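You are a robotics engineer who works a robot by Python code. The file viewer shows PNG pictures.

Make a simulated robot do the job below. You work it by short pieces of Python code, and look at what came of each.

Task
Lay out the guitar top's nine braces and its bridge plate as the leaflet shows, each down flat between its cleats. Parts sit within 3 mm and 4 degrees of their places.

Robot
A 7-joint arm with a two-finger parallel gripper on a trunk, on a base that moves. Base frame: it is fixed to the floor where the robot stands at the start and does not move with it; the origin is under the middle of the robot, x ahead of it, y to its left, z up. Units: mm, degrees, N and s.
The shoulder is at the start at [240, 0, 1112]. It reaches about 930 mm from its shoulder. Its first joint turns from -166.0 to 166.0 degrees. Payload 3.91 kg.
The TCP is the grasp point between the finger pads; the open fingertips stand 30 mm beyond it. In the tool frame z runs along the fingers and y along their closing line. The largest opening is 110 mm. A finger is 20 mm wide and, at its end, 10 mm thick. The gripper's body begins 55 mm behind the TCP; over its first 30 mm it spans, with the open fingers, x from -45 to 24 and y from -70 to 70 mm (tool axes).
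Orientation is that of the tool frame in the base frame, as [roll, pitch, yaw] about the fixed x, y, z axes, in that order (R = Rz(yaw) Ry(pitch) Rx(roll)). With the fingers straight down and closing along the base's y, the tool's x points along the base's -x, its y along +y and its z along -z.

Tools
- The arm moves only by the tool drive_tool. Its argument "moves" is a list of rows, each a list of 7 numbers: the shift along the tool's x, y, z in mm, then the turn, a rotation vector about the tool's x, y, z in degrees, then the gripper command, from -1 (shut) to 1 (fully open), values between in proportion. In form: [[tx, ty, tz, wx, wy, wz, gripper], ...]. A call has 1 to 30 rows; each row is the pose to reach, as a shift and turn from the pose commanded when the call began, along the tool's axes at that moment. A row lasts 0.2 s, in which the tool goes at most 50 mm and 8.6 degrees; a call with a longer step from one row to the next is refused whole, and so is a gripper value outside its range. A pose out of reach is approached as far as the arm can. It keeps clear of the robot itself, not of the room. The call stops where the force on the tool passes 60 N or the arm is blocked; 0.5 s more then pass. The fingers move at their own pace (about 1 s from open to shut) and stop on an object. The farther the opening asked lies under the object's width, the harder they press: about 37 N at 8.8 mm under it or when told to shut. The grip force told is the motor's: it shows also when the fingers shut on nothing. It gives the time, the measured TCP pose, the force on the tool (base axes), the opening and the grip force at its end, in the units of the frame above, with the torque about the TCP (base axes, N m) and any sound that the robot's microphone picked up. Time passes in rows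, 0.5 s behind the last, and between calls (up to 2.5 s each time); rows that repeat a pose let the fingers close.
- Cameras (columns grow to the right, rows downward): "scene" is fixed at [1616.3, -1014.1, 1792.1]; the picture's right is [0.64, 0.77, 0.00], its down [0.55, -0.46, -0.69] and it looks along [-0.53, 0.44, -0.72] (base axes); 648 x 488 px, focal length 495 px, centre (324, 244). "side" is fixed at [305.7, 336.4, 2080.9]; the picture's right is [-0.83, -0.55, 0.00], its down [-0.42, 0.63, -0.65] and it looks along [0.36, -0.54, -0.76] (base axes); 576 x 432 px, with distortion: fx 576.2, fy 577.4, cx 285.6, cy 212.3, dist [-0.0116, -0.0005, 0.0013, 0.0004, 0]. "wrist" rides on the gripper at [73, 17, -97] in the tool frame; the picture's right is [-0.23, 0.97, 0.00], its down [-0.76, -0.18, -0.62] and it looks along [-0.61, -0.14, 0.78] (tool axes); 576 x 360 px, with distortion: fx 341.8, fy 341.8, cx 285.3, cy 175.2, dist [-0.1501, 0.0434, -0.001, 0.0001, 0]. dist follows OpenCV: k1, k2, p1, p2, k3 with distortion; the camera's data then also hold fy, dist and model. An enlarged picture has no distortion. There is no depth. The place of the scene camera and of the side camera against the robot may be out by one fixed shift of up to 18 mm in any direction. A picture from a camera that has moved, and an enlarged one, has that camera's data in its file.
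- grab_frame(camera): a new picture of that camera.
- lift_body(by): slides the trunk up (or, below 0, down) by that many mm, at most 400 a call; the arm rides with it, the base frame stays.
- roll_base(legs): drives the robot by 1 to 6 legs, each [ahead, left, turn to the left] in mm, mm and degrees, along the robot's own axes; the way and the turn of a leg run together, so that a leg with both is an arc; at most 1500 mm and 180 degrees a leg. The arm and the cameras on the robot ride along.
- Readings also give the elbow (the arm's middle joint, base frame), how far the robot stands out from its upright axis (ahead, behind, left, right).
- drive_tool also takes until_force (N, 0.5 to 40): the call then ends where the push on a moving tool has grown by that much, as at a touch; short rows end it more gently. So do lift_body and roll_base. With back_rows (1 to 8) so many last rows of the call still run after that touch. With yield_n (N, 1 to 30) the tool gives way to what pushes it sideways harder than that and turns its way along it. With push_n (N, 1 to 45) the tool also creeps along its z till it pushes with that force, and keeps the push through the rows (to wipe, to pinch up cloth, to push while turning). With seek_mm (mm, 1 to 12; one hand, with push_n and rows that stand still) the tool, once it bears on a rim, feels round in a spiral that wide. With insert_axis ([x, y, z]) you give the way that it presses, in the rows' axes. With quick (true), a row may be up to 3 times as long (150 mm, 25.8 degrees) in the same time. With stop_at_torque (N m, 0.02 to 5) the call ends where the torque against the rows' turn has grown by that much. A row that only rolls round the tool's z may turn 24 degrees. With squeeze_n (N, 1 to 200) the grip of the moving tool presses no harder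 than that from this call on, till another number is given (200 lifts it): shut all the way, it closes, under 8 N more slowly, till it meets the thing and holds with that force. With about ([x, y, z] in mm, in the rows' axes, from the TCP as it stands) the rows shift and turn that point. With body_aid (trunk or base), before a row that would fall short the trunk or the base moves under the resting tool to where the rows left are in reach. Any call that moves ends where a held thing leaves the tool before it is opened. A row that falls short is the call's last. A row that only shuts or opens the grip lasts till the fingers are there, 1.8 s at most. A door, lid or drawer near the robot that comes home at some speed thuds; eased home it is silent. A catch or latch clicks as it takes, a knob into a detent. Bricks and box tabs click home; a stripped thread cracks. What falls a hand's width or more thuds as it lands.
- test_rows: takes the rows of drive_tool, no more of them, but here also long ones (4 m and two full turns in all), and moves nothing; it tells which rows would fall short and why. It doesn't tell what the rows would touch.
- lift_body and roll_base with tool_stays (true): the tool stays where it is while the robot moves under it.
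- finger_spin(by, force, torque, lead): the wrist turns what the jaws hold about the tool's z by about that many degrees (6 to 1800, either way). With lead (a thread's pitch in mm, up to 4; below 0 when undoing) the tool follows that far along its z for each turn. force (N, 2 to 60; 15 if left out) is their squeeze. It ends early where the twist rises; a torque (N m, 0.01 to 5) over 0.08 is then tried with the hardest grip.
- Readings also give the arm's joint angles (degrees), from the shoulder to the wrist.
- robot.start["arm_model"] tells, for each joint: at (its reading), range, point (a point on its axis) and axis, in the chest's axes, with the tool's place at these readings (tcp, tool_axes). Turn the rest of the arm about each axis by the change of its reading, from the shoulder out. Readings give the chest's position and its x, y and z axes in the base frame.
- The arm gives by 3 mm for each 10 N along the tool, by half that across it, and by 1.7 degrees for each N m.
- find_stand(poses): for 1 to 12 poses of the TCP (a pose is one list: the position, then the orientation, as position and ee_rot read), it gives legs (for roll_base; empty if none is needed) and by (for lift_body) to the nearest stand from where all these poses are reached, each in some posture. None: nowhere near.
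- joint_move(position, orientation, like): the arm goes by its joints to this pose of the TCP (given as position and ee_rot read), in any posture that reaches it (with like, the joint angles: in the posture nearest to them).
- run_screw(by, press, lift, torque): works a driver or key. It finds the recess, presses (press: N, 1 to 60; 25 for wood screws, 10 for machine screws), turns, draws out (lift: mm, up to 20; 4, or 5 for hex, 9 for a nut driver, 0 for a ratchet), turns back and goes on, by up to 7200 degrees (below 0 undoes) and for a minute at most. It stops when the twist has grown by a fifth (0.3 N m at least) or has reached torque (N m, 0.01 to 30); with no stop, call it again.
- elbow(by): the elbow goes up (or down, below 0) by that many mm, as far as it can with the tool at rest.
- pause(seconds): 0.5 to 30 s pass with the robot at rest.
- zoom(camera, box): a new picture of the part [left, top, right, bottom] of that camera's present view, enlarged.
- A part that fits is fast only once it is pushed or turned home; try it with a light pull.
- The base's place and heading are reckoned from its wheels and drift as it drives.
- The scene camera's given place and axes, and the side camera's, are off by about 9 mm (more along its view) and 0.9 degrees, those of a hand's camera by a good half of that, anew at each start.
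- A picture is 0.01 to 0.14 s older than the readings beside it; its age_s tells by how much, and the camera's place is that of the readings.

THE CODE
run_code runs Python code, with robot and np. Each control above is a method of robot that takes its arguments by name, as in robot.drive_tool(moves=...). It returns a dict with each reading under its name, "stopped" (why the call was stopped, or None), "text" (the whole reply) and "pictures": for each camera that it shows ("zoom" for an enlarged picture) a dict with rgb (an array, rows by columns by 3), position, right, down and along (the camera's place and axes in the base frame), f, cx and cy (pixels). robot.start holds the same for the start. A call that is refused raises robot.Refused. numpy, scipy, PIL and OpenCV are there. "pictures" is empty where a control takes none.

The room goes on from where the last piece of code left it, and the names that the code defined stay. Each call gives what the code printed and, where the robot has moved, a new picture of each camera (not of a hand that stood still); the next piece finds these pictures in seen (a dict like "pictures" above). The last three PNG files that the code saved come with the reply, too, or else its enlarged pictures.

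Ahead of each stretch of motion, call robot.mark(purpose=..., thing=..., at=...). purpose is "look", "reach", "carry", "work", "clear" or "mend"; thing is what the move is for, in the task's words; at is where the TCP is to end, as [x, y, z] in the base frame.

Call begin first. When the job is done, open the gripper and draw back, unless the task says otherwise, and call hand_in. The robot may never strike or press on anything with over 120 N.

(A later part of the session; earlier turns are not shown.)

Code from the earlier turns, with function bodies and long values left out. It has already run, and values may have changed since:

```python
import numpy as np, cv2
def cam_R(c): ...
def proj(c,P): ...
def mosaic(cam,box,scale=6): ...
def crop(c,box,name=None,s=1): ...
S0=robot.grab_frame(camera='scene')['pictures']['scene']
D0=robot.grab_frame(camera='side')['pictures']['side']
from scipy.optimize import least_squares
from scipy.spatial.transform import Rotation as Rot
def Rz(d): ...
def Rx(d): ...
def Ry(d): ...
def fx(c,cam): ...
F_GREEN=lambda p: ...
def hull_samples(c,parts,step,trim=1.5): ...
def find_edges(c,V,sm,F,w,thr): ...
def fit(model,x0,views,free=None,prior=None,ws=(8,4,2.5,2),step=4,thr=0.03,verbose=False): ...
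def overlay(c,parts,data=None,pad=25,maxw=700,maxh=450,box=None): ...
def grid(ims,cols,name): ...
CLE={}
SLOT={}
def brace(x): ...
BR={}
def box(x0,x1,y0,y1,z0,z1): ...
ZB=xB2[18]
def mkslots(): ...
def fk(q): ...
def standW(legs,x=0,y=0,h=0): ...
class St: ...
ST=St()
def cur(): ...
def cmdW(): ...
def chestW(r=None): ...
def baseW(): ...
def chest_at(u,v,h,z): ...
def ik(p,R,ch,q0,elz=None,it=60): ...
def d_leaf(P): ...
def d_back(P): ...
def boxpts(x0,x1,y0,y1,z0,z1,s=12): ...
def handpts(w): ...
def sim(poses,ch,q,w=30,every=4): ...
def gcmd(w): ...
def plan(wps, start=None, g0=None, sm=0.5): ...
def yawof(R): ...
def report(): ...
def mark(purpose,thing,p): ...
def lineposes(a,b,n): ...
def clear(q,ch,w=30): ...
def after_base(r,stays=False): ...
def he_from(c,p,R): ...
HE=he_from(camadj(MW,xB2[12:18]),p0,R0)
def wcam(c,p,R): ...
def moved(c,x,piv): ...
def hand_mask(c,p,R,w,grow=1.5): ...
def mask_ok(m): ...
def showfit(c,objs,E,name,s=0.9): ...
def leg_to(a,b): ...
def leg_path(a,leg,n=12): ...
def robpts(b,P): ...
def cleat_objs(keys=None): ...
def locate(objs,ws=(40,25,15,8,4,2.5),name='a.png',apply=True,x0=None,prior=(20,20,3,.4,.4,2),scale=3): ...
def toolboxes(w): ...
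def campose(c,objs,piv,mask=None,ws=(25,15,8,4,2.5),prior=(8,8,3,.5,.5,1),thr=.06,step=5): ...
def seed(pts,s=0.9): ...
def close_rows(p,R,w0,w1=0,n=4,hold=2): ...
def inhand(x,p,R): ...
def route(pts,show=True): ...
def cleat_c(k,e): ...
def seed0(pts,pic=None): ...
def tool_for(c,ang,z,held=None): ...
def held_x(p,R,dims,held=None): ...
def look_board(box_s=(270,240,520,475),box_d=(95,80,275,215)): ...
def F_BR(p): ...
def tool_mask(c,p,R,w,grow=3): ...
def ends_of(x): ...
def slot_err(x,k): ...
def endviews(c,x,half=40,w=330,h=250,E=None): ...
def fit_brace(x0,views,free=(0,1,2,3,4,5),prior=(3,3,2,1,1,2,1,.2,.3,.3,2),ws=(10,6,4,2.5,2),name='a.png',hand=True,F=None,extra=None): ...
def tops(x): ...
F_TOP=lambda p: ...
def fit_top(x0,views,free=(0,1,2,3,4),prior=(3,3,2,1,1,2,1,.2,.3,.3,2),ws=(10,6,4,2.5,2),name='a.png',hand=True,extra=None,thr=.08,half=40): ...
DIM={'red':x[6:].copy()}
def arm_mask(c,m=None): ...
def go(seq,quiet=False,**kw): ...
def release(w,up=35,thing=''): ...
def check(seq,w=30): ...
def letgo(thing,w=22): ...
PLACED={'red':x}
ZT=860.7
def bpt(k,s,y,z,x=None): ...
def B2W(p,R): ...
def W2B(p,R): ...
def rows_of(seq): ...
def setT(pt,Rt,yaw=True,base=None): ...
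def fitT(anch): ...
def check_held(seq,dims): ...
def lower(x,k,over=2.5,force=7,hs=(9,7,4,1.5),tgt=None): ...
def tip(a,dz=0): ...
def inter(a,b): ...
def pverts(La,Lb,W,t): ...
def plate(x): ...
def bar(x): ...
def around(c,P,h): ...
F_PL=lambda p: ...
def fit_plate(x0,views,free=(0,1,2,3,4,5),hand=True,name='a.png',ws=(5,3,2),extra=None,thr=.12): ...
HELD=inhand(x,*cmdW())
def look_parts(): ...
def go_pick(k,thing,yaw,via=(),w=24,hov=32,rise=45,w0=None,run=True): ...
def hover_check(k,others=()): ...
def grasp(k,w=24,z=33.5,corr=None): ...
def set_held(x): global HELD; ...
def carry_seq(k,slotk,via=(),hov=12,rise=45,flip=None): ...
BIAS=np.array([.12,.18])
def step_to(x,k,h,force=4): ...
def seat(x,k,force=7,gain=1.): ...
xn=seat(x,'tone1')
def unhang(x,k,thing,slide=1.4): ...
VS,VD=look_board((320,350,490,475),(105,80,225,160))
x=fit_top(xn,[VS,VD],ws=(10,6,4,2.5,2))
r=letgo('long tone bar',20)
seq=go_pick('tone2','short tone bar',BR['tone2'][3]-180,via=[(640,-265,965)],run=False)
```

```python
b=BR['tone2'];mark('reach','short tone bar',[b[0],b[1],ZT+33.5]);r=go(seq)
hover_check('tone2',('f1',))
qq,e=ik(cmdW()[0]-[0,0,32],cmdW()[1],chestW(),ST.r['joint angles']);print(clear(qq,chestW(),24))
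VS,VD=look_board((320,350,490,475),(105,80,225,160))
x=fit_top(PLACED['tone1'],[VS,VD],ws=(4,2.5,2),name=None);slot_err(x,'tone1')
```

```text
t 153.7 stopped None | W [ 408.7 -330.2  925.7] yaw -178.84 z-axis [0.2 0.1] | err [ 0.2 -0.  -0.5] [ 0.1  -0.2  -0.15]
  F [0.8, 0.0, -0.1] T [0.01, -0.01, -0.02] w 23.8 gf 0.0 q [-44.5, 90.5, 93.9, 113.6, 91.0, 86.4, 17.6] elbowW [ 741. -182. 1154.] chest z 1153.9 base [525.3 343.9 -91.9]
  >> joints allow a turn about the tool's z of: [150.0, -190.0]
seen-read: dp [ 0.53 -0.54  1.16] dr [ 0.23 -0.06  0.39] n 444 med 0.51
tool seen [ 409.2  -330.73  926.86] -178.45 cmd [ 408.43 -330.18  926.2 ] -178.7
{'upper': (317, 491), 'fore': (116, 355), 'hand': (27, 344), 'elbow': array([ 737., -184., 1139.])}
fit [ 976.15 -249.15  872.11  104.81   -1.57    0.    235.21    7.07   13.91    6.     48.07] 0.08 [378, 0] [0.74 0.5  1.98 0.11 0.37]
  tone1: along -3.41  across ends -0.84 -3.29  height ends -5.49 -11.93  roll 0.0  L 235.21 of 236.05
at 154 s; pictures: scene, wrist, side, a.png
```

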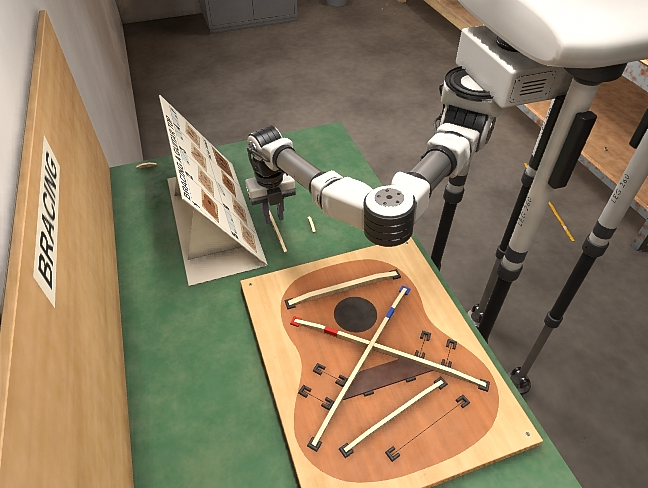

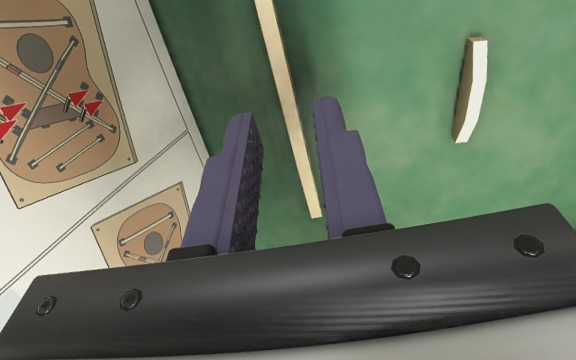

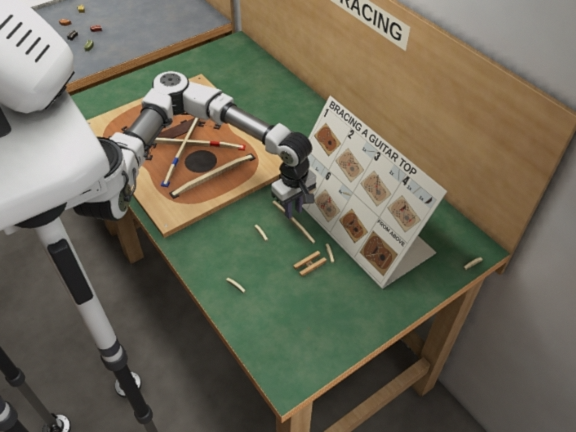

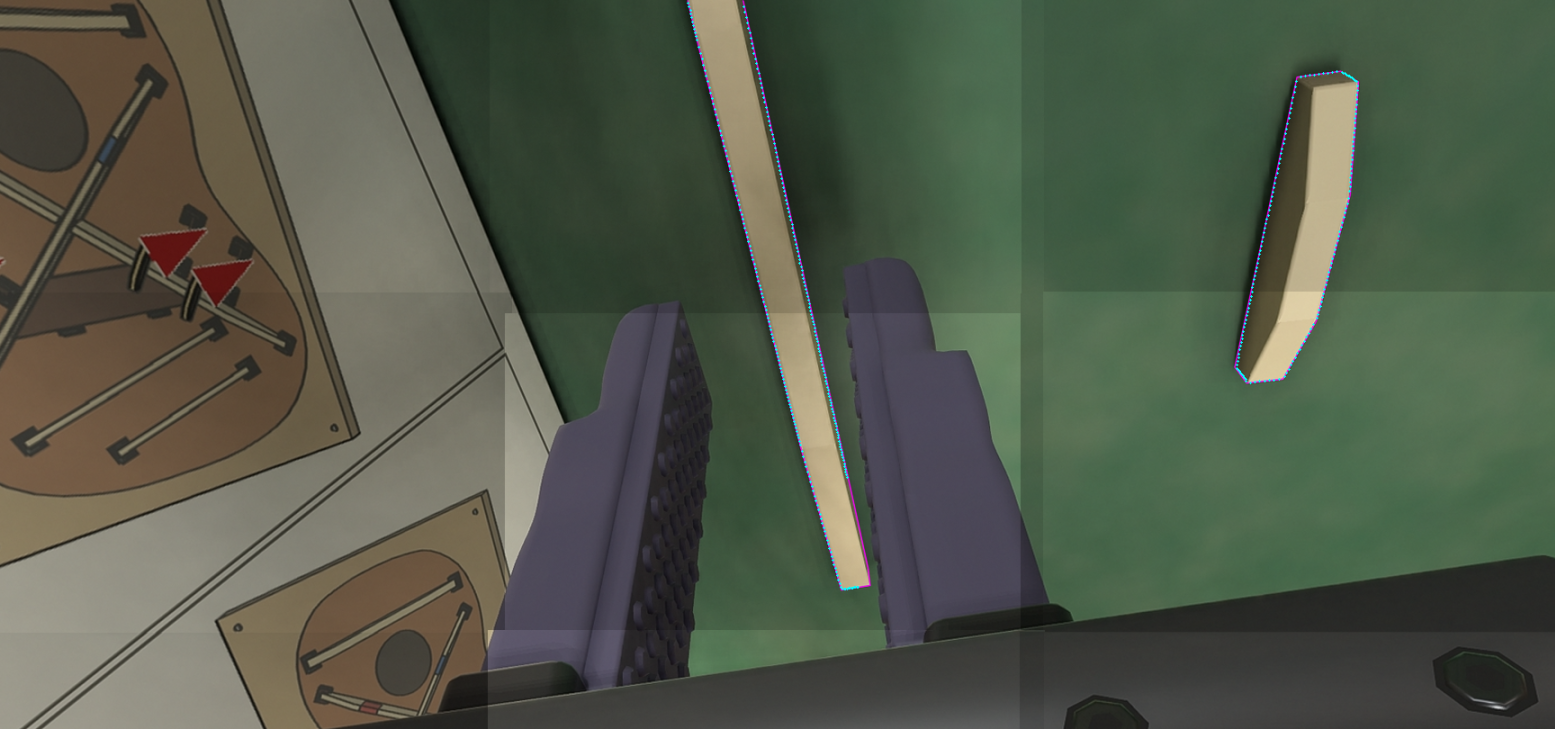

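```python
r=grasp('tone2',corr=(.5,-.4))
PS,PD=fx(mosaic('scene',[240,190,330,265]),'scene'),fx(mosaic('side',[255,190,340,255]),'side')
x=fit_top(BR['tone2'],[PS,PD],free=(0,1,3),ws=(5,3,2));DIM['tone2']=x[6:].copy();set_held(x)
seq,ph=carry_seq('tone2','tone2',via=[(560,-260,968)],flip=1)
```

```text
t 156.5 stopped None | W [ 407.2 -330.   894.9] yaw -178.84 z-axis [0.2 0.1] | err [-0.8 -0.2  0.7] [ 0.1  -0.2  -0.15]
  F [0.4, -0.9, 0.5] T [-0.02, -0.02, 0.03] w 5.8 gf 37.0 q [-44.0, 87.8, 96.9, 113.0, 94.7, 84.7, 17.3] elbowW [ 737. -186. 1137.] chest z 1153.6 base [525.3 343.9 -91.9]
  >> mean force: [0.11, 0.18, -0.08]
  >> joints allow a turn about the tool's z of: [150.0, -190.0]
fit [ 408.39 -330.34  860.7     1.31    0.      0.    179.53    7.05   14.32    6.     50.84] 0.13 [70, 74] [0.08 0.02 0.02]
in hand [-0.45 -0.57 33.5 ] 0.0
rows 20 clear {'upper': [317, 491], 'fore': [119, 356], 'hand': [35, 344]} ik err 0.0 q end [-102.   90.   93.   82.   90.   87.    2.] q range [-104.   88.   88.   82.   86.   85.   -1.] [-45.  93.  96. 130.  94.  90.  17.] | every row is in reach
held part: leaflet 38 back board 390
turn 104.1
at 157 s; pictures: scene, wrist, side, a.png
```

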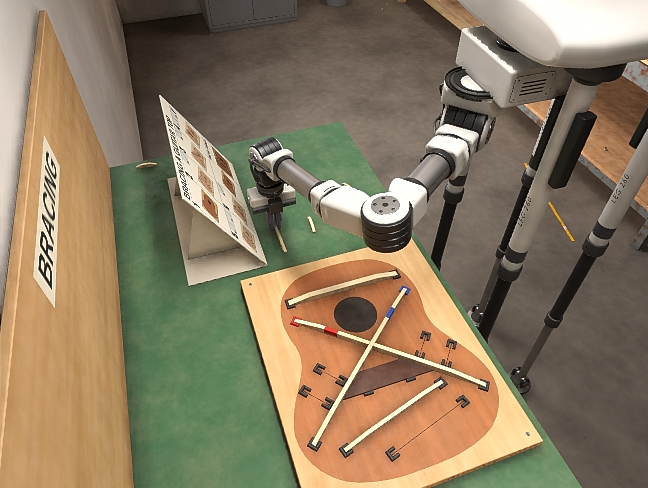

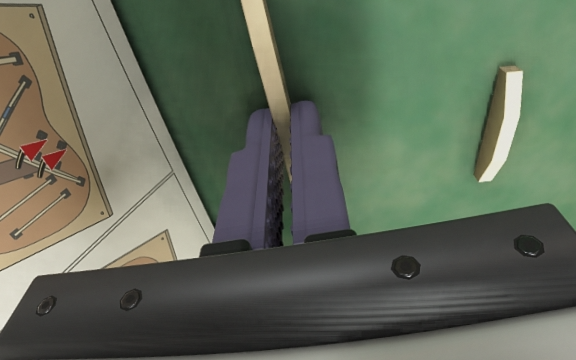

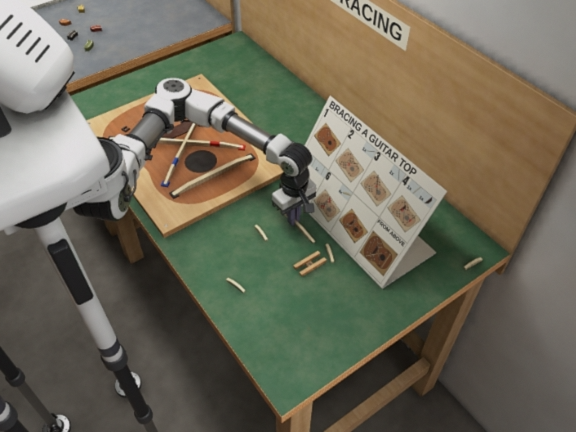

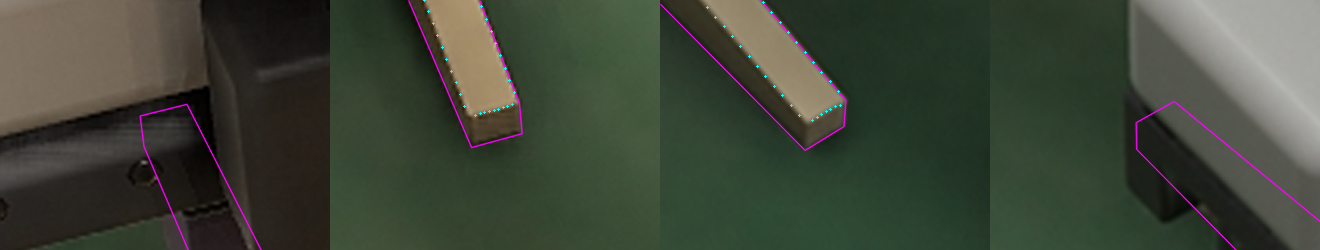

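```python
mark('carry','short tone bar',ph-[0,0,12]);r=go(seq)
VS,VD=look_board((320,350,490,475),(105,80,225,160))
x=fit_top(held_x(*cmdW(),DIM['tone2']),[VS,VD],free=(0,1,2,3,4,6));slot_err(x,'tone2')
```

```text
t 160.9 stopped None | W [1019.4 -201.3  926.6] yaw -74.84 z-axis [-0.32  0.02] | err [-0.   2.3  0.3] [ 0.02  0.32 -0.22]
  F [-0.5, 0.2, 0.0] T [0.0, 0.0, 0.01] w 5.8 gf 37.0 q [-101.3, 88.2, 92.5, 81.7, 91.2, 87.3, 2.2] elbowW [ 885.  129. 1146.] chest z 1161.8 base [525.3 343.9 -91.9]
  >> joints allow a turn about the tool's z of: [170.0, -170.0]
fit [1018.36 -201.43  892.08  105.16    0.29    0.    179.03    7.05   14.32    6.     50.84] 0.12 [129, 114] [0.05 0.07 0.05 0.04 0.04 0.15]
  tone2: along -1.96  across ends -0.13 -0.84  height ends 10.80 11.71  roll 0.0  L 179.03 of 180.19
at 161 s; pictures: scene, wrist, side, a.png
```

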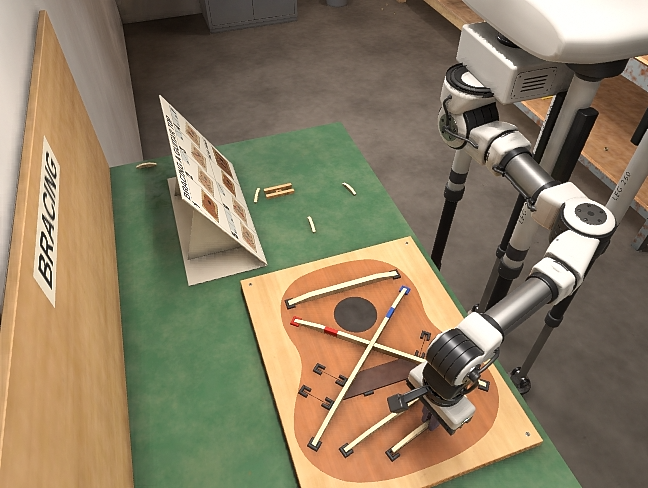

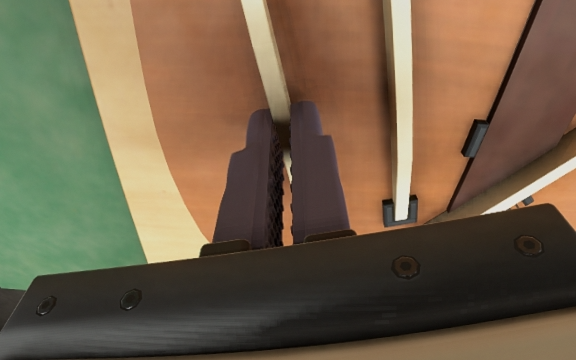

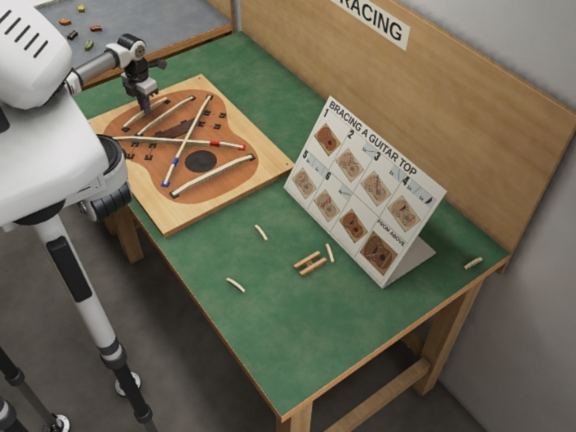

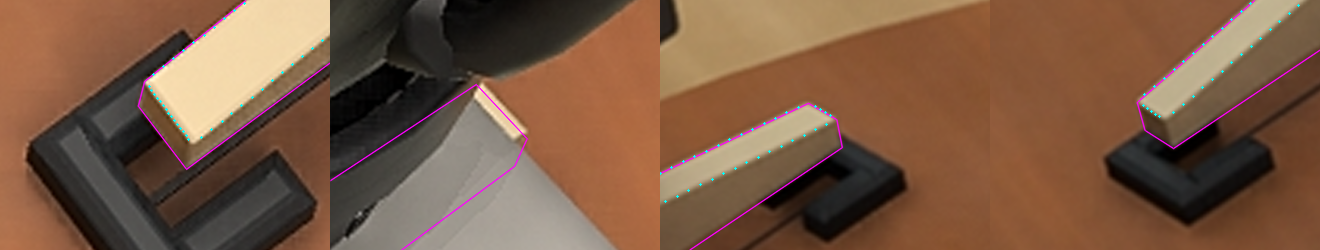

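```python
def xpose(x): return x[:3],Rz(x[3])@Ry(x[4])@Rx(x[5])
def target_x(x,k,lo,off,hlo,hhi,lat=0,dyaw=0):
    # lo: which end of the slot (-1 or +1) goes in first; off: shift away from that end's wall
    s=SLOT[k];d=Rz(s['ang'])[:,0];n=Rz(s['ang'])[:,1];xn=x.copy();xn[3]=x[3]+(s['ang']-x[3]+90)%180-90+dyaw
    sg=np.sign(Rz(xn[3])[:,0]@d)*lo   # +1 where the part's +x end is the low one
    xn[4]=sg*np.degrees(np.arcsin((hhi-hlo)/x[6]));xn[:3]=np.array([*(s['c']+BIAS),ZB+(hlo+hhi)/2])-d*lo*off+n*lat;return xn
def tool_to(x,xn):
    p,R=cmdW();a,A=xpose(x);b,B=xpose(xn);Q=B@A.T;return (b+Q@(p-a),Q@R,ST.g)
def lat_err(x,k):
    s=SLOT[k];return float(Rz(s['ang'])[:2,1]@(x[:2]-s['c']-BIAS)),float((x[3]-s['ang']+90)%180-90)
def heel_in(x,k,lo,hhi=7.,force=9,keep=.3):
    la,dy=lat_err(x,k);kw=dict(lat=la*keep,dyaw=dy*keep)
    T=[(.8,4,hhi+1),(.7,1.5,hhi),(-.7,1.,hhi),(-.7,.3,hhi*.5),(-.6,0,0),(-.5,-1.2,-1.2),(-.5,-2.3,-2.3)]
    go([tool_to(x,target_x(x,k,lo,*t,**kw)) for t in T],until_force=force);return target_x(x,k,lo,-.3,0,0)
DIM['tone2']=x[6:].copy();xn=target_x(x,'tone2',-1,.6,6.8,10)
r=go([tool_to(x,target_x(x,'tone2',-1,.6,9,11)),tool_to(x,xn)],until_force=4)
VS,VD=look_board((320,350,490,475),(105,80,225,160))
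x=fit_top(xn,[VS,VD],ws=(6,4,2.5,2));slot_err(x,'tone2')
```

```text
t 161.7 stopped None | W [1019.7 -205.2  922.9] yaw -74.24 z-axis [ 0.07 -0.6 ] | err [-1.   0.2 -0.6] [0.1  0.13 0.15]
  F [-1.2, -0.3, -0.1] T [-0.01, -0.05, 0.02] w 5.8 gf 37.0 q [-101.4, 87.9, 92.6, 81.6, 91.6, 86.5, 1.8] elbowW [ 886.  129. 1146.] chest z 1161.8 base [525.3 343.9 -91.9]
  >> joints allow a turn about the tool's z of: [170.0, -170.0]
fit [1020.18 -203.37  889.75  105.72    0.99    0.    179.03    7.05   14.32    6.     50.84] 0.13 [125, 113] [0.04 0.04 0.05 0.04 0.04]
  tone2: along 0.39  across ends 0.24 1.27  height ends 7.39 10.47  roll 0.0  L 179.03 of 180.19
at 162 s; pictures: scene, wrist, side, a.png
```

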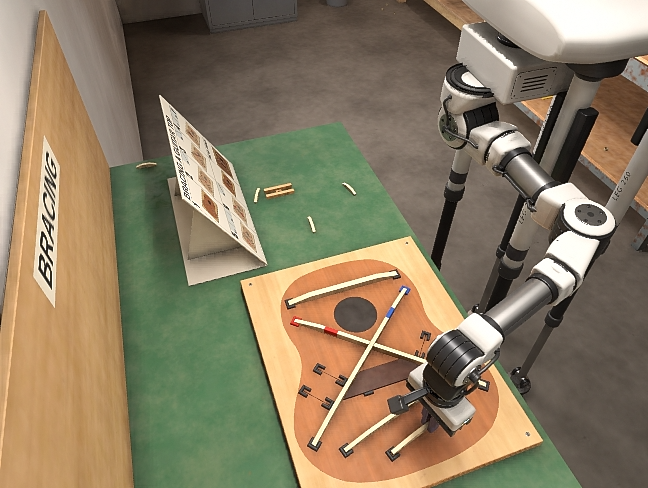

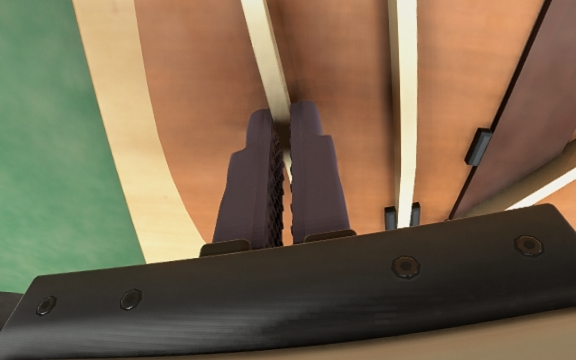

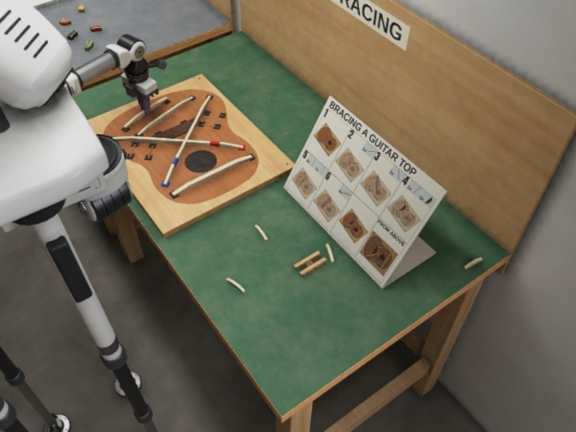

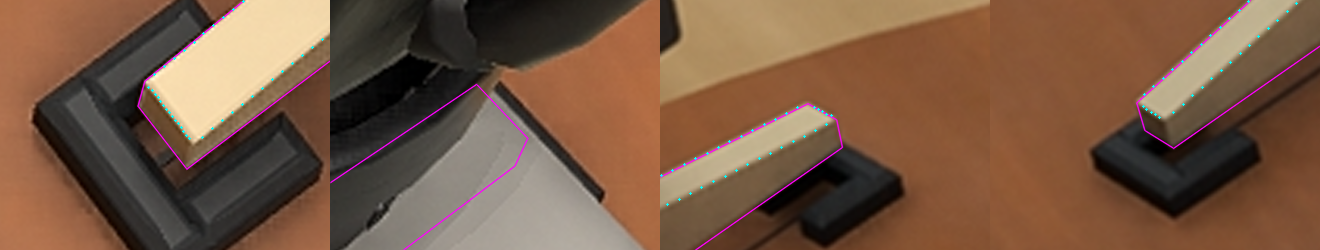

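```python
xn=heel_in(x,'tone2',-1,keep=.5)
VS,VD=look_board((320,350,490,475),(105,80,225,160))
x=fit_top(xn,[VS,VD],ws=(10,6,4,2.5,2));slot_err(x,'tone2')
```

```text
t 163.3 stopped None | W [1020.9 -204.1  914.8] yaw -74.64 z-axis [0.07 0.12] | err [0.7 1.  2.6] [-0.12 -0.14 -0.09]
  F [0.5, 0.0, 3.9] T [0.07, 0.0, 0.01] w 5.8 gf 36.6 q [-100.9, 87.4, 93.5, 81.0, 92.1, 86.3, 2.2] elbowW [ 888.  127. 1143.] chest z 1161.9 base [525.3 343.9 -91.9]
  >> joints allow a turn about the tool's z of: [170.0, -170.0]
fit [1020.   -202.58  880.38  105.34    0.09    0.    179.03    7.05   14.32    6.     50.84] 0.13 [126, 113] [0.04 0.04 0.05 0.03 0.05]
  tone2: along -0.42  across ends 0.86 0.73  height ends -0.57 -0.29  roll 0.0  L 179.03 of 180.19
at 163 s; pictures: scene, wrist, side, a.png
```

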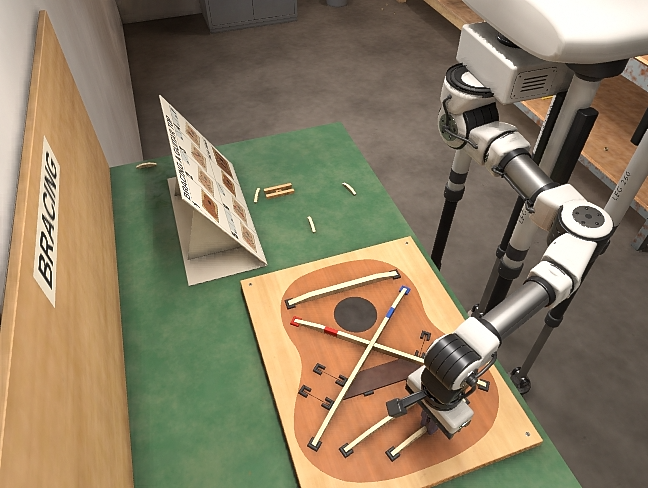

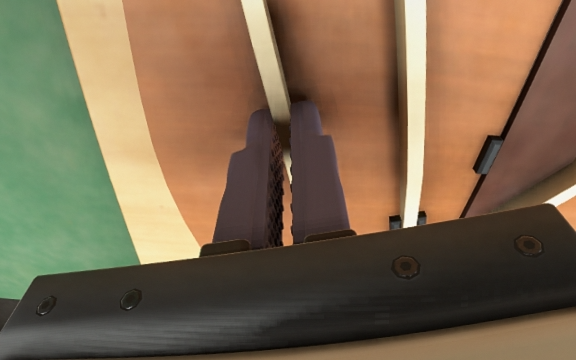

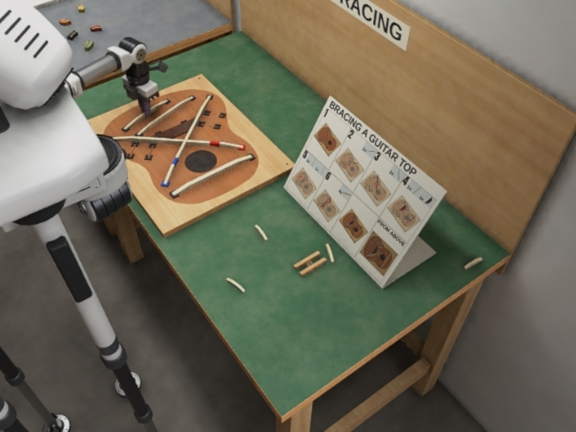

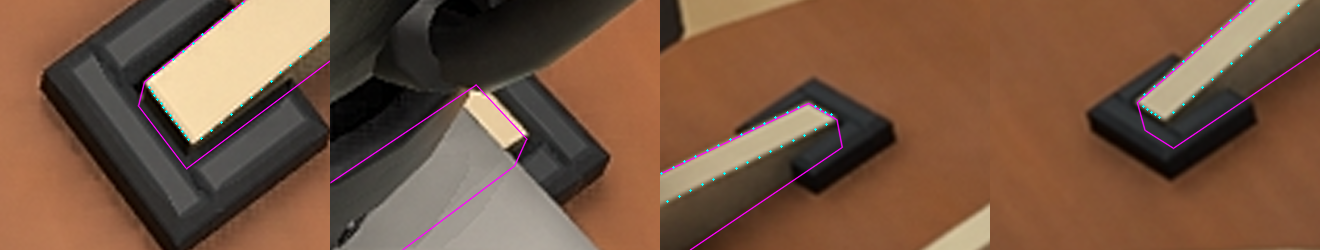

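```python
PLACED['tone2']=x
PS,PD=look_parts()
for k in('f1','f2','f3','f4'):
    old=BR[k].copy();BR[k]=fit_top(old,[PS,PD],free=(0,1,3),ws=(5,3,2),name=None);print('   ',k,'moved',(BR[k][:2]-old[:2]).round(1))
def rail(x): return [box(-x[4]/2,x[4]/2,-x[3]/2,x[3]/2,0,x[5])@Rz(x[2]).T+[x[0],x[1],ZT]]
RAIL=[]
for u0 in(256,282):
    xr,inf=fit(rail,[u0,-282,0,80,11,12],[(PS,F_GREEN),(PD,F_GREEN)],ws=(12,8,4,2),thr=.1,prior=[5,5,2,3,2,3]);RAIL.append(xr);print(xr.round(1),inf['med'])
grid([overlay(c,rail(RAIL[0])+rail(RAIL[1])+brace(BR['f3']),maxw=700,maxh=450) for c in(PS,PD)],2,'a.png')
seq=go_pick('f1','finger brace',BR['f1'][3]-180,via=[(700,-240,965)],w=22,run=False)
```

```text
fit [ 426.88 -237.09  860.7    -3.75    0.      0.     57.8     7.04   12.03    6.     16.7 ] 0.1 [66, 79] [0.06 0.02 0.08]
    f1 moved [ 0. -0.]
fit [326.03 -92.32 860.7   14.74   0.     0.    57.76   7.12  11.53   6.    15.62] 0.1 [69, 92] [0.05 0.03 0.08]
    f2 moved [ 0. -0.]
fit [ 267.13 -344.33  860.7   -23.65    0.      0.     57.9     7.03   12.      6.     17.25] 0.08 [59, 80] [0.06 0.04 0.08]
    f3 moved [-0. -0.]
fit [  26.74 -623.18  860.7    85.57    0.      0.     57.64    7.14   11.76    6.     16.28] 0.11 [60, 85] [0.03 0.05 0.09]
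    f4 moved [-0.  0.]
[ 257.  -281.8   -0.1   78.9    9.    10.1] 0.12462518663194966
[ 282.9 -281.7    0.1   78.8    8.8   10.3] 0.26454029521771155
rows 20 clear {'upper': [370, 527], 'fore': [212, 446], 'hand': [124, 405]} ik err 0.0 q end [-53.  89.  95. 132.  94.  87.  12.] q range [-104.   88.   89.   81.   89.   87.    2.] [-53.  91.  95. 134.  94.  90.  14.] | every row is in reach
at 163 s; pictures: scene, wrist, side, a.png
```

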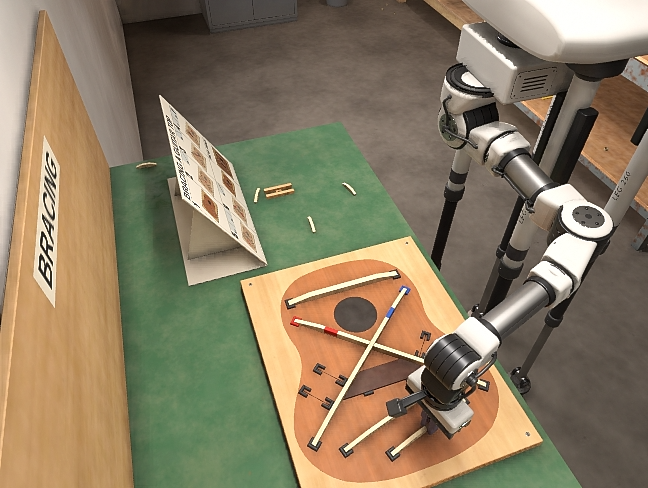

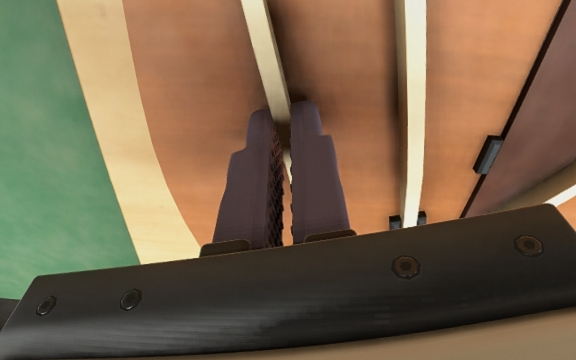

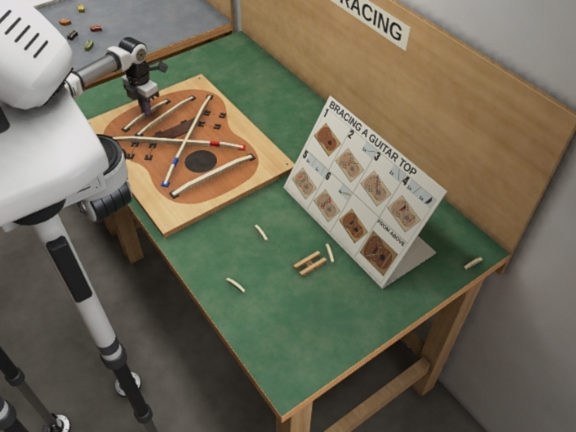

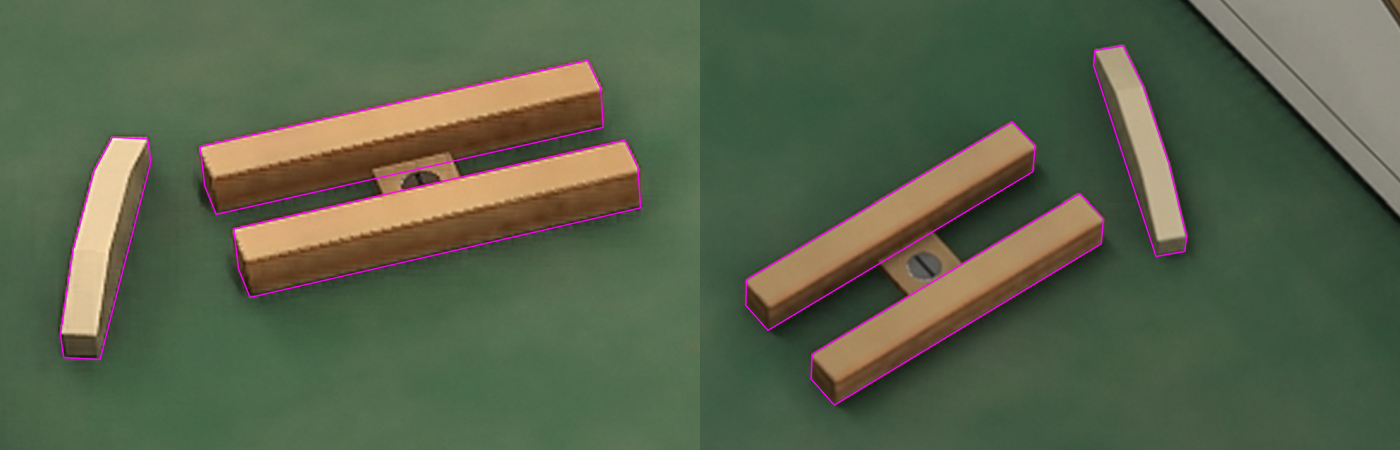

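```python
r=letgo('short tone bar',20);print(r['width'],r['stopped'])
seq=go_pick('f1','finger brace',BR['f1'][3]-180,via=[(700,-240,965)],w=20,hov=28)
FD=np.array([57.7,7.05,12.,6.,16.8])
for k in('f1','f2','f3','f4'): BR[k][6:]=FD
hover_check('f1')
```

```text
19.8 None
rows 20 clear {'upper': [369, 527], 'fore': [210, 446], 'hand': [124, 406]} ik err 0.0 q end [-53.  88.  95. 132.  95.  87.  12.] q range [-104.   88.   89.   82.   89.   87.    2.] [-53.  91.  95. 134.  95.  90.  14.] | every row is in reach
t 168.9 stopped None | W [ 425.7 -237.3  923.2] yaw 176.36 z-axis [-0.01 -0.1 ] | err [-1.2 -0.2  1. ] [-0.1   0.01  0.11]
  F [0.0, 0.0, 0.8] T [0.0, 0.02, 0.02] w 19.8 gf 0.1 q [-52.7, 88.8, 95.4, 132.0, 94.7, 86.7, 11.9] elbowW [ 780. -150. 1148.] chest z 1161.3 base [525.3 343.9 -91.9]
  >> joints allow a turn about the tool's z of: [160.0, -190.0]
seen-read: dp [0.49 0.38 0.8 ] dr [0.32 0.03 0.56] n 160 med 0.3
tool seen [ 426.17 -236.88  924.  ] 176.92 cmd [ 426.88 -237.09  922.2 ] 176.25
at 169 s; pictures: scene, wrist, side, a.png
```

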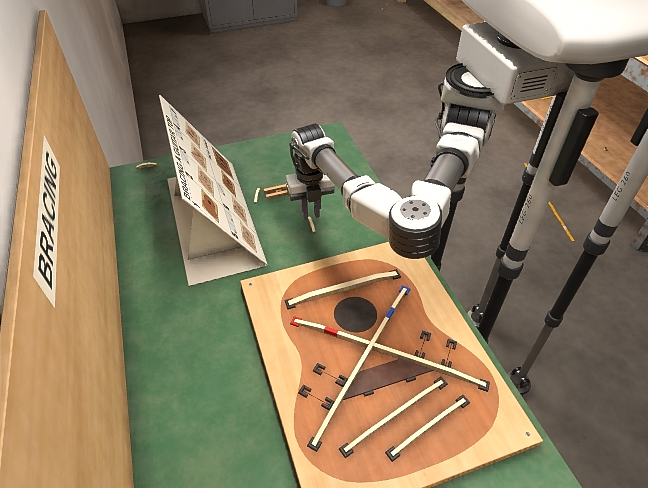

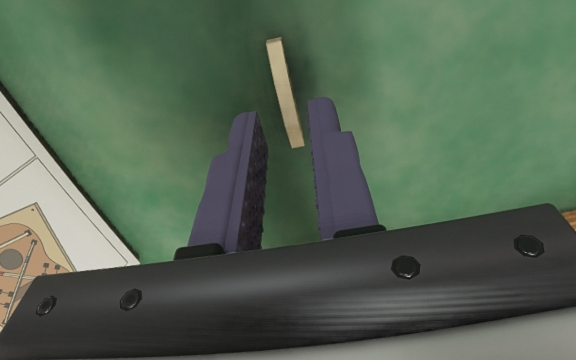

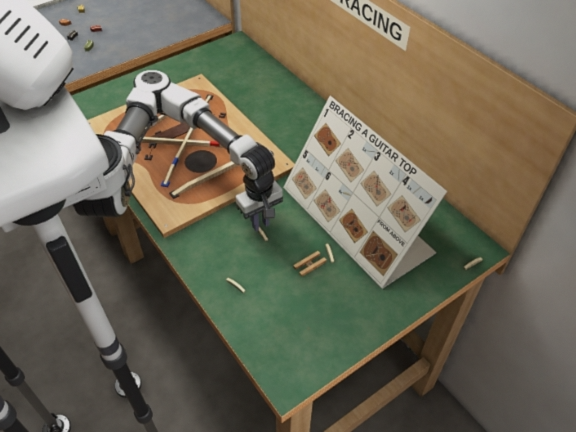

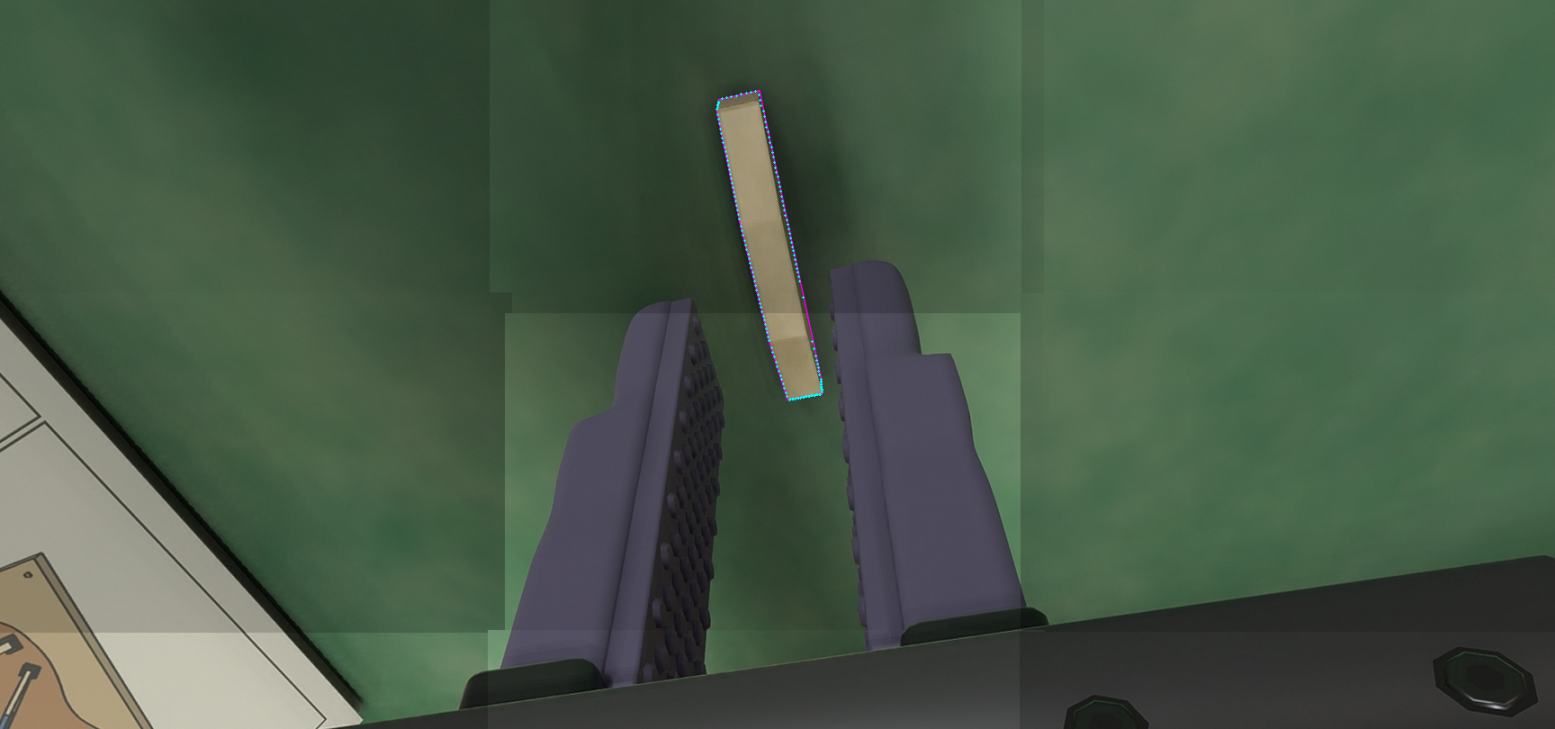

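```python
r=grasp('f1',w=20,z=32.5)
def near_views(P,hs=(34,28),hd=(30,24)):
    o=[]
    for cam,c0,h in(('scene',fx(S0,'scene'),hs),('side',fx(D0,'side'),hd)):
        u,v=proj(c0,P);o.append(fx(mosaic(cam,[int(u-h[0]),int(v-h[1]),int(u+h[0]),int(v+h[1])]),cam))
    return o
PS,PD=near_views(BR['f1'][:3]+[0,0,10])
x=fit_top(BR['f1'],[PS,PD],free=(0,1,3),ws=(5,3,2),half=30);DIM['f1']=FD;set_held(x)
M=mosaic('wrist',[220,0,360,200],scale=6);crop(M,[0,0,840,1200],'b.png',.7)
seq,ph=carry_seq('f1','fD',via=[(640,-300,968)])
```

```text
t 171.8 stopped None | W [ 428.1 -236.4  892. ] yaw 176.36 z-axis [-0.11 -0.09] | err [ 1.2  0.7 -1.2] [-0.09  0.11  0.11]
  F [-1.0, -0.2, 0.7] T [-0.03, 0.02, -0.02] w 6.1 gf 37.0 q [-52.8, 87.0, 99.9, 131.2, 98.9, 84.5, 12.3] elbowW [ 781. -152. 1135.] chest z 1161.3 base [525.3 343.9 -91.9]
  >> mean force: [0.07, 0.1, -0.36]
  >> joints allow a turn about the tool's z of: [160.0, -190.0]
fit [ 426.79 -237.19  860.7    -3.28    0.      0.     57.7     7.05   12.      6.     16.8 ] 0.08 [14, 14] [0.08 0.07 0.15]
in hand [ 0.07 -0.1  32.5 ] 0.47
rows 17 clear {'upper': [365, 526], 'fore': [196, 305], 'hand': [109, 280]} ik err 0.0 q end [-77.  89.  93.  74.  90.  87.  50.] q range [-82.  87.  90.  74.  88.  85.  12.] [-53.  92.  99. 132.  98.  90.  50.] | every row is in reach
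held part: leaflet 108 back board 322
turn 44.3
at 172 s; pictures: scene, wrist, side, a.png, b.png
```

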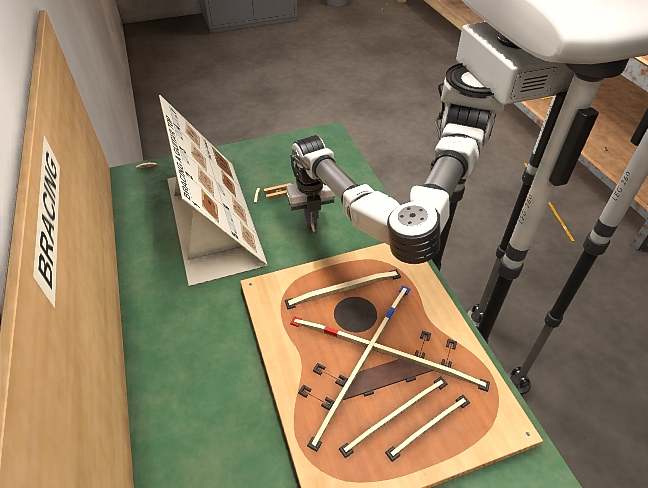

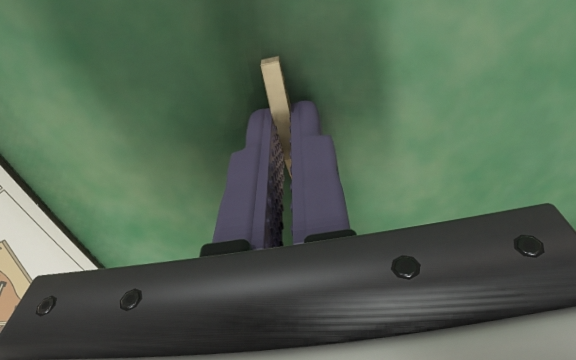

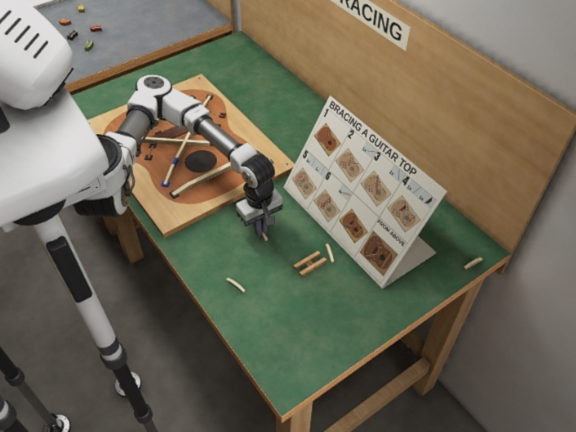

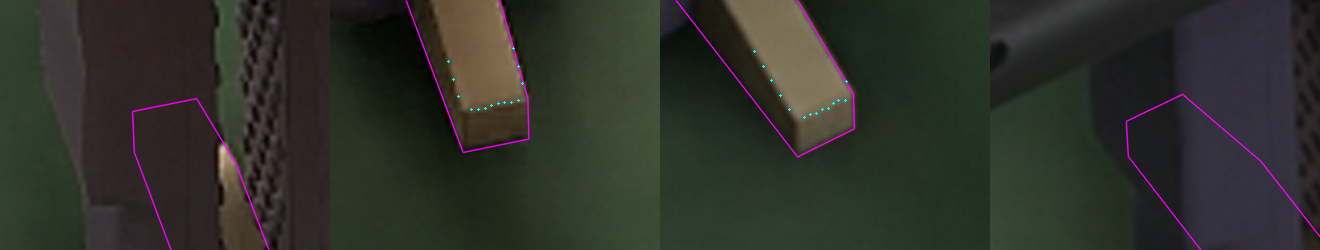

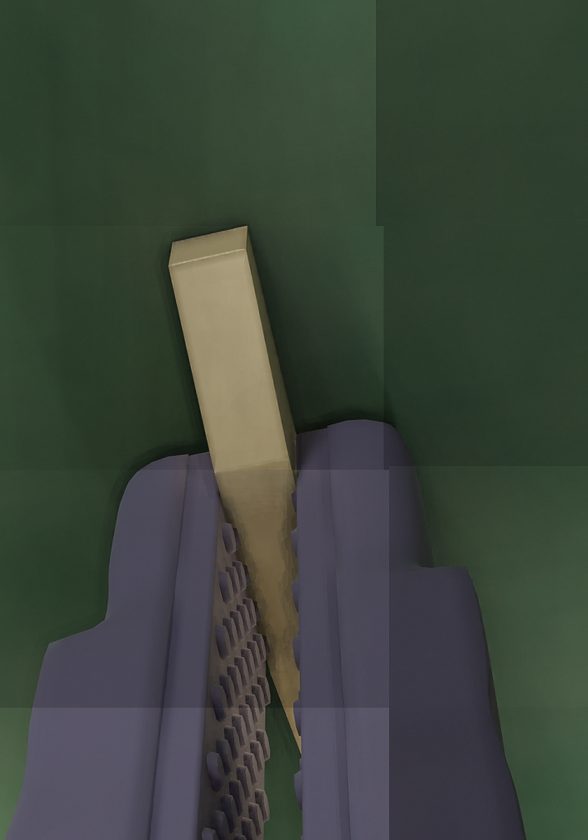

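```python
def square_held():
    global HELD
    t,Rh=HELD;R=cmdW()[1];y=yawof(R@Rh);y2=yawof(R)+180*round((y-yawof(R))/180);HELD=(t,R.T@Rz(y2))
square_held();seq,ph=carry_seq('f1','fD',via=[(640,-300,968)])
mark('carry','finger brace',ph-[0,0,12]);r=go(seq)
def fit2(x0,views,free,prior,ws,step=4):
    x=np.array(x0,float);x00=x.copy();free=np.array(free)
    for w in ws:
        data=[]
        for c,model,F,ok_f,thr,sc,wt in views:
            parts=model(x);V=np.vstack(parts);sm=hull_samples(c,parts,step*sc)
            e,ok=find_edges(c,V,sm,F,w*sc,thr);ok&=ok_f(e,None);data.append((c,sm[ok],e[ok],model,wt))
        def r(y):
            xx=x.copy();xx[free]=y;o=[]
            for c,sm,e,model,wt in data:
                V=np.vstack(model(xx));s=sm[:,2:3];p=proj(c,V[sm[:,0].astype(int)]*(1-s)+V[sm[:,1].astype(int)]*s);o.append(wt*((p-e)*sm[:,3:5]).sum(1))
            o=np.concatenate(o);fs=max(.5,w/4);return np.r_[np.sign(o)*np.sqrt(np.log1p((o/fs)**2)),((xx-x00)/np.array(prior))[free]]
        s=least_squares(r,x[free]);x[free]=s.x
    return x,data,np.sqrt(np.diag(np.linalg.inv(s.jac.T@s.jac)))
def wrist_pose(slotk,held=None,ws=(14,8,4,2.5)):
    M=mosaic('wrist',[0,0,576,270],scale=3);p,R=cmdW();c=wcam(M,p,R);m=hand_mask(c,p,R,ST.r['width'])
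    if held is not None:
        xb=held.copy();xb[6]+=4;xb[7]+=4;cv2.fillConvexPoly(m,cv2.convexHull(proj(c,brace(xb)[0]).astype(np.int32)),1)
    objs=cleat_objs([k for k in CLE if k not in PLACED])+[(tops(PLACED[k]),F_TOP) for k in PLACED if k!='plate']
    x,inf=campose(c,objs,p,m,ws=ws,prior=(2,2,1.5,.3,.3,.5));cc=moved(c,x,p);print('wrist pose',x.round(2),inf['n'],round(inf['med'],2))
    Rt=cam_R(cc).T@HE[1].T;cc['tool']=(cc['position']-Rt@HE[0],Rt);cc['E']=inf['E'];cc['objs']=objs;return cc
def measure_small(x0,slotk,ws=(6,4,2.5,2),prior=(1.5,1.5,1.5,.5,.6,1,1,1,1,1,1),wrist=True):
    A,B=near_views(np.array([*SLOT[slotk]['c'],ZB+12]));views=[]
    p,R=cmdW()
    if wrist:
        cc=wrist_pose(slotk,x0);p,R=cc['tool'];xs=held_x(p,R,x0[6:]) if 0 else x0
        views.append((cc,brace,F_TOP,mask_ok(hand_mask(cc,p,R,ST.r['width'],grow=1.2)),.15,2.5,.4))
    for c in(A,B): views.append((c,tops,F_TOP,mask_ok(arm_mask(c,tool_mask(c,p,R,ST.r['width'],grow=1))),.08,1,1.))
    x,data,sd=fit2(x0,views,[0,1,2,3,4],prior,ws);print('fit',x[:5].round(2),[len(d[1]) for d in data],sd.round(2));slot_err(x,slotk)
    grid([overlay(d[0],brace(x),d[2],maxw=500,maxh=500,pad=40) for d in data],3,'a.png')
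    if wrist: showfit(cc,cc['objs'],cc['E'],'b.png',.7)
    return x
x=measure_small(held_x(*cmdW(),FD),'fD')
```

```text
rows 17 clear {'upper': [365, 526], 'fore': [196, 305], 'hand': [109, 279]} ik err 0.0 q end [-77.  89.  93.  74.  90.  87.  50.] q range [-82.  87.  90.  74.  88.  85.  12.] [-53.  92.  99. 132.  98.  90.  50.] | every row is in reach
held part: leaflet 108 back board 322
turn 44.7
t 175.5 stopped None | W [ 897.3 -379.8  924. ] yaw -138.64 z-axis [-0.13  0.15] | err [ 0.4  0.9 -1.3] [0.15 0.13 0.38]
  F [-0.1, -0.5, 0.8] T [-0.04, -0.01, 0.01] w 6.1 gf 37.3 q [-76.6, 89.3, 93.8, 73.4, 89.5, 86.3, 49.9] elbowW [ 865.  -23. 1153.] chest z 1158.6 base [525.3 343.9 -91.9]
  >> joints allow a turn about the tool's z of: [120.0, -220.0]
wrist pose [-0.48  0.4  -0.05  0.1  -0.08  0.48] 737 0.39
fit [ 896.03 -380.9   892.55   41.36   -0.63] [67, 36, 32] [0.05 0.03 0.08 0.07 0.19]
  fD: along -0.66  across ends 0.23 0.62  height ends 11.42 12.05  roll 0.0  L 57.70 of 58.46
at 176 s; pictures: scene, wrist, side, a.png, b.png
```

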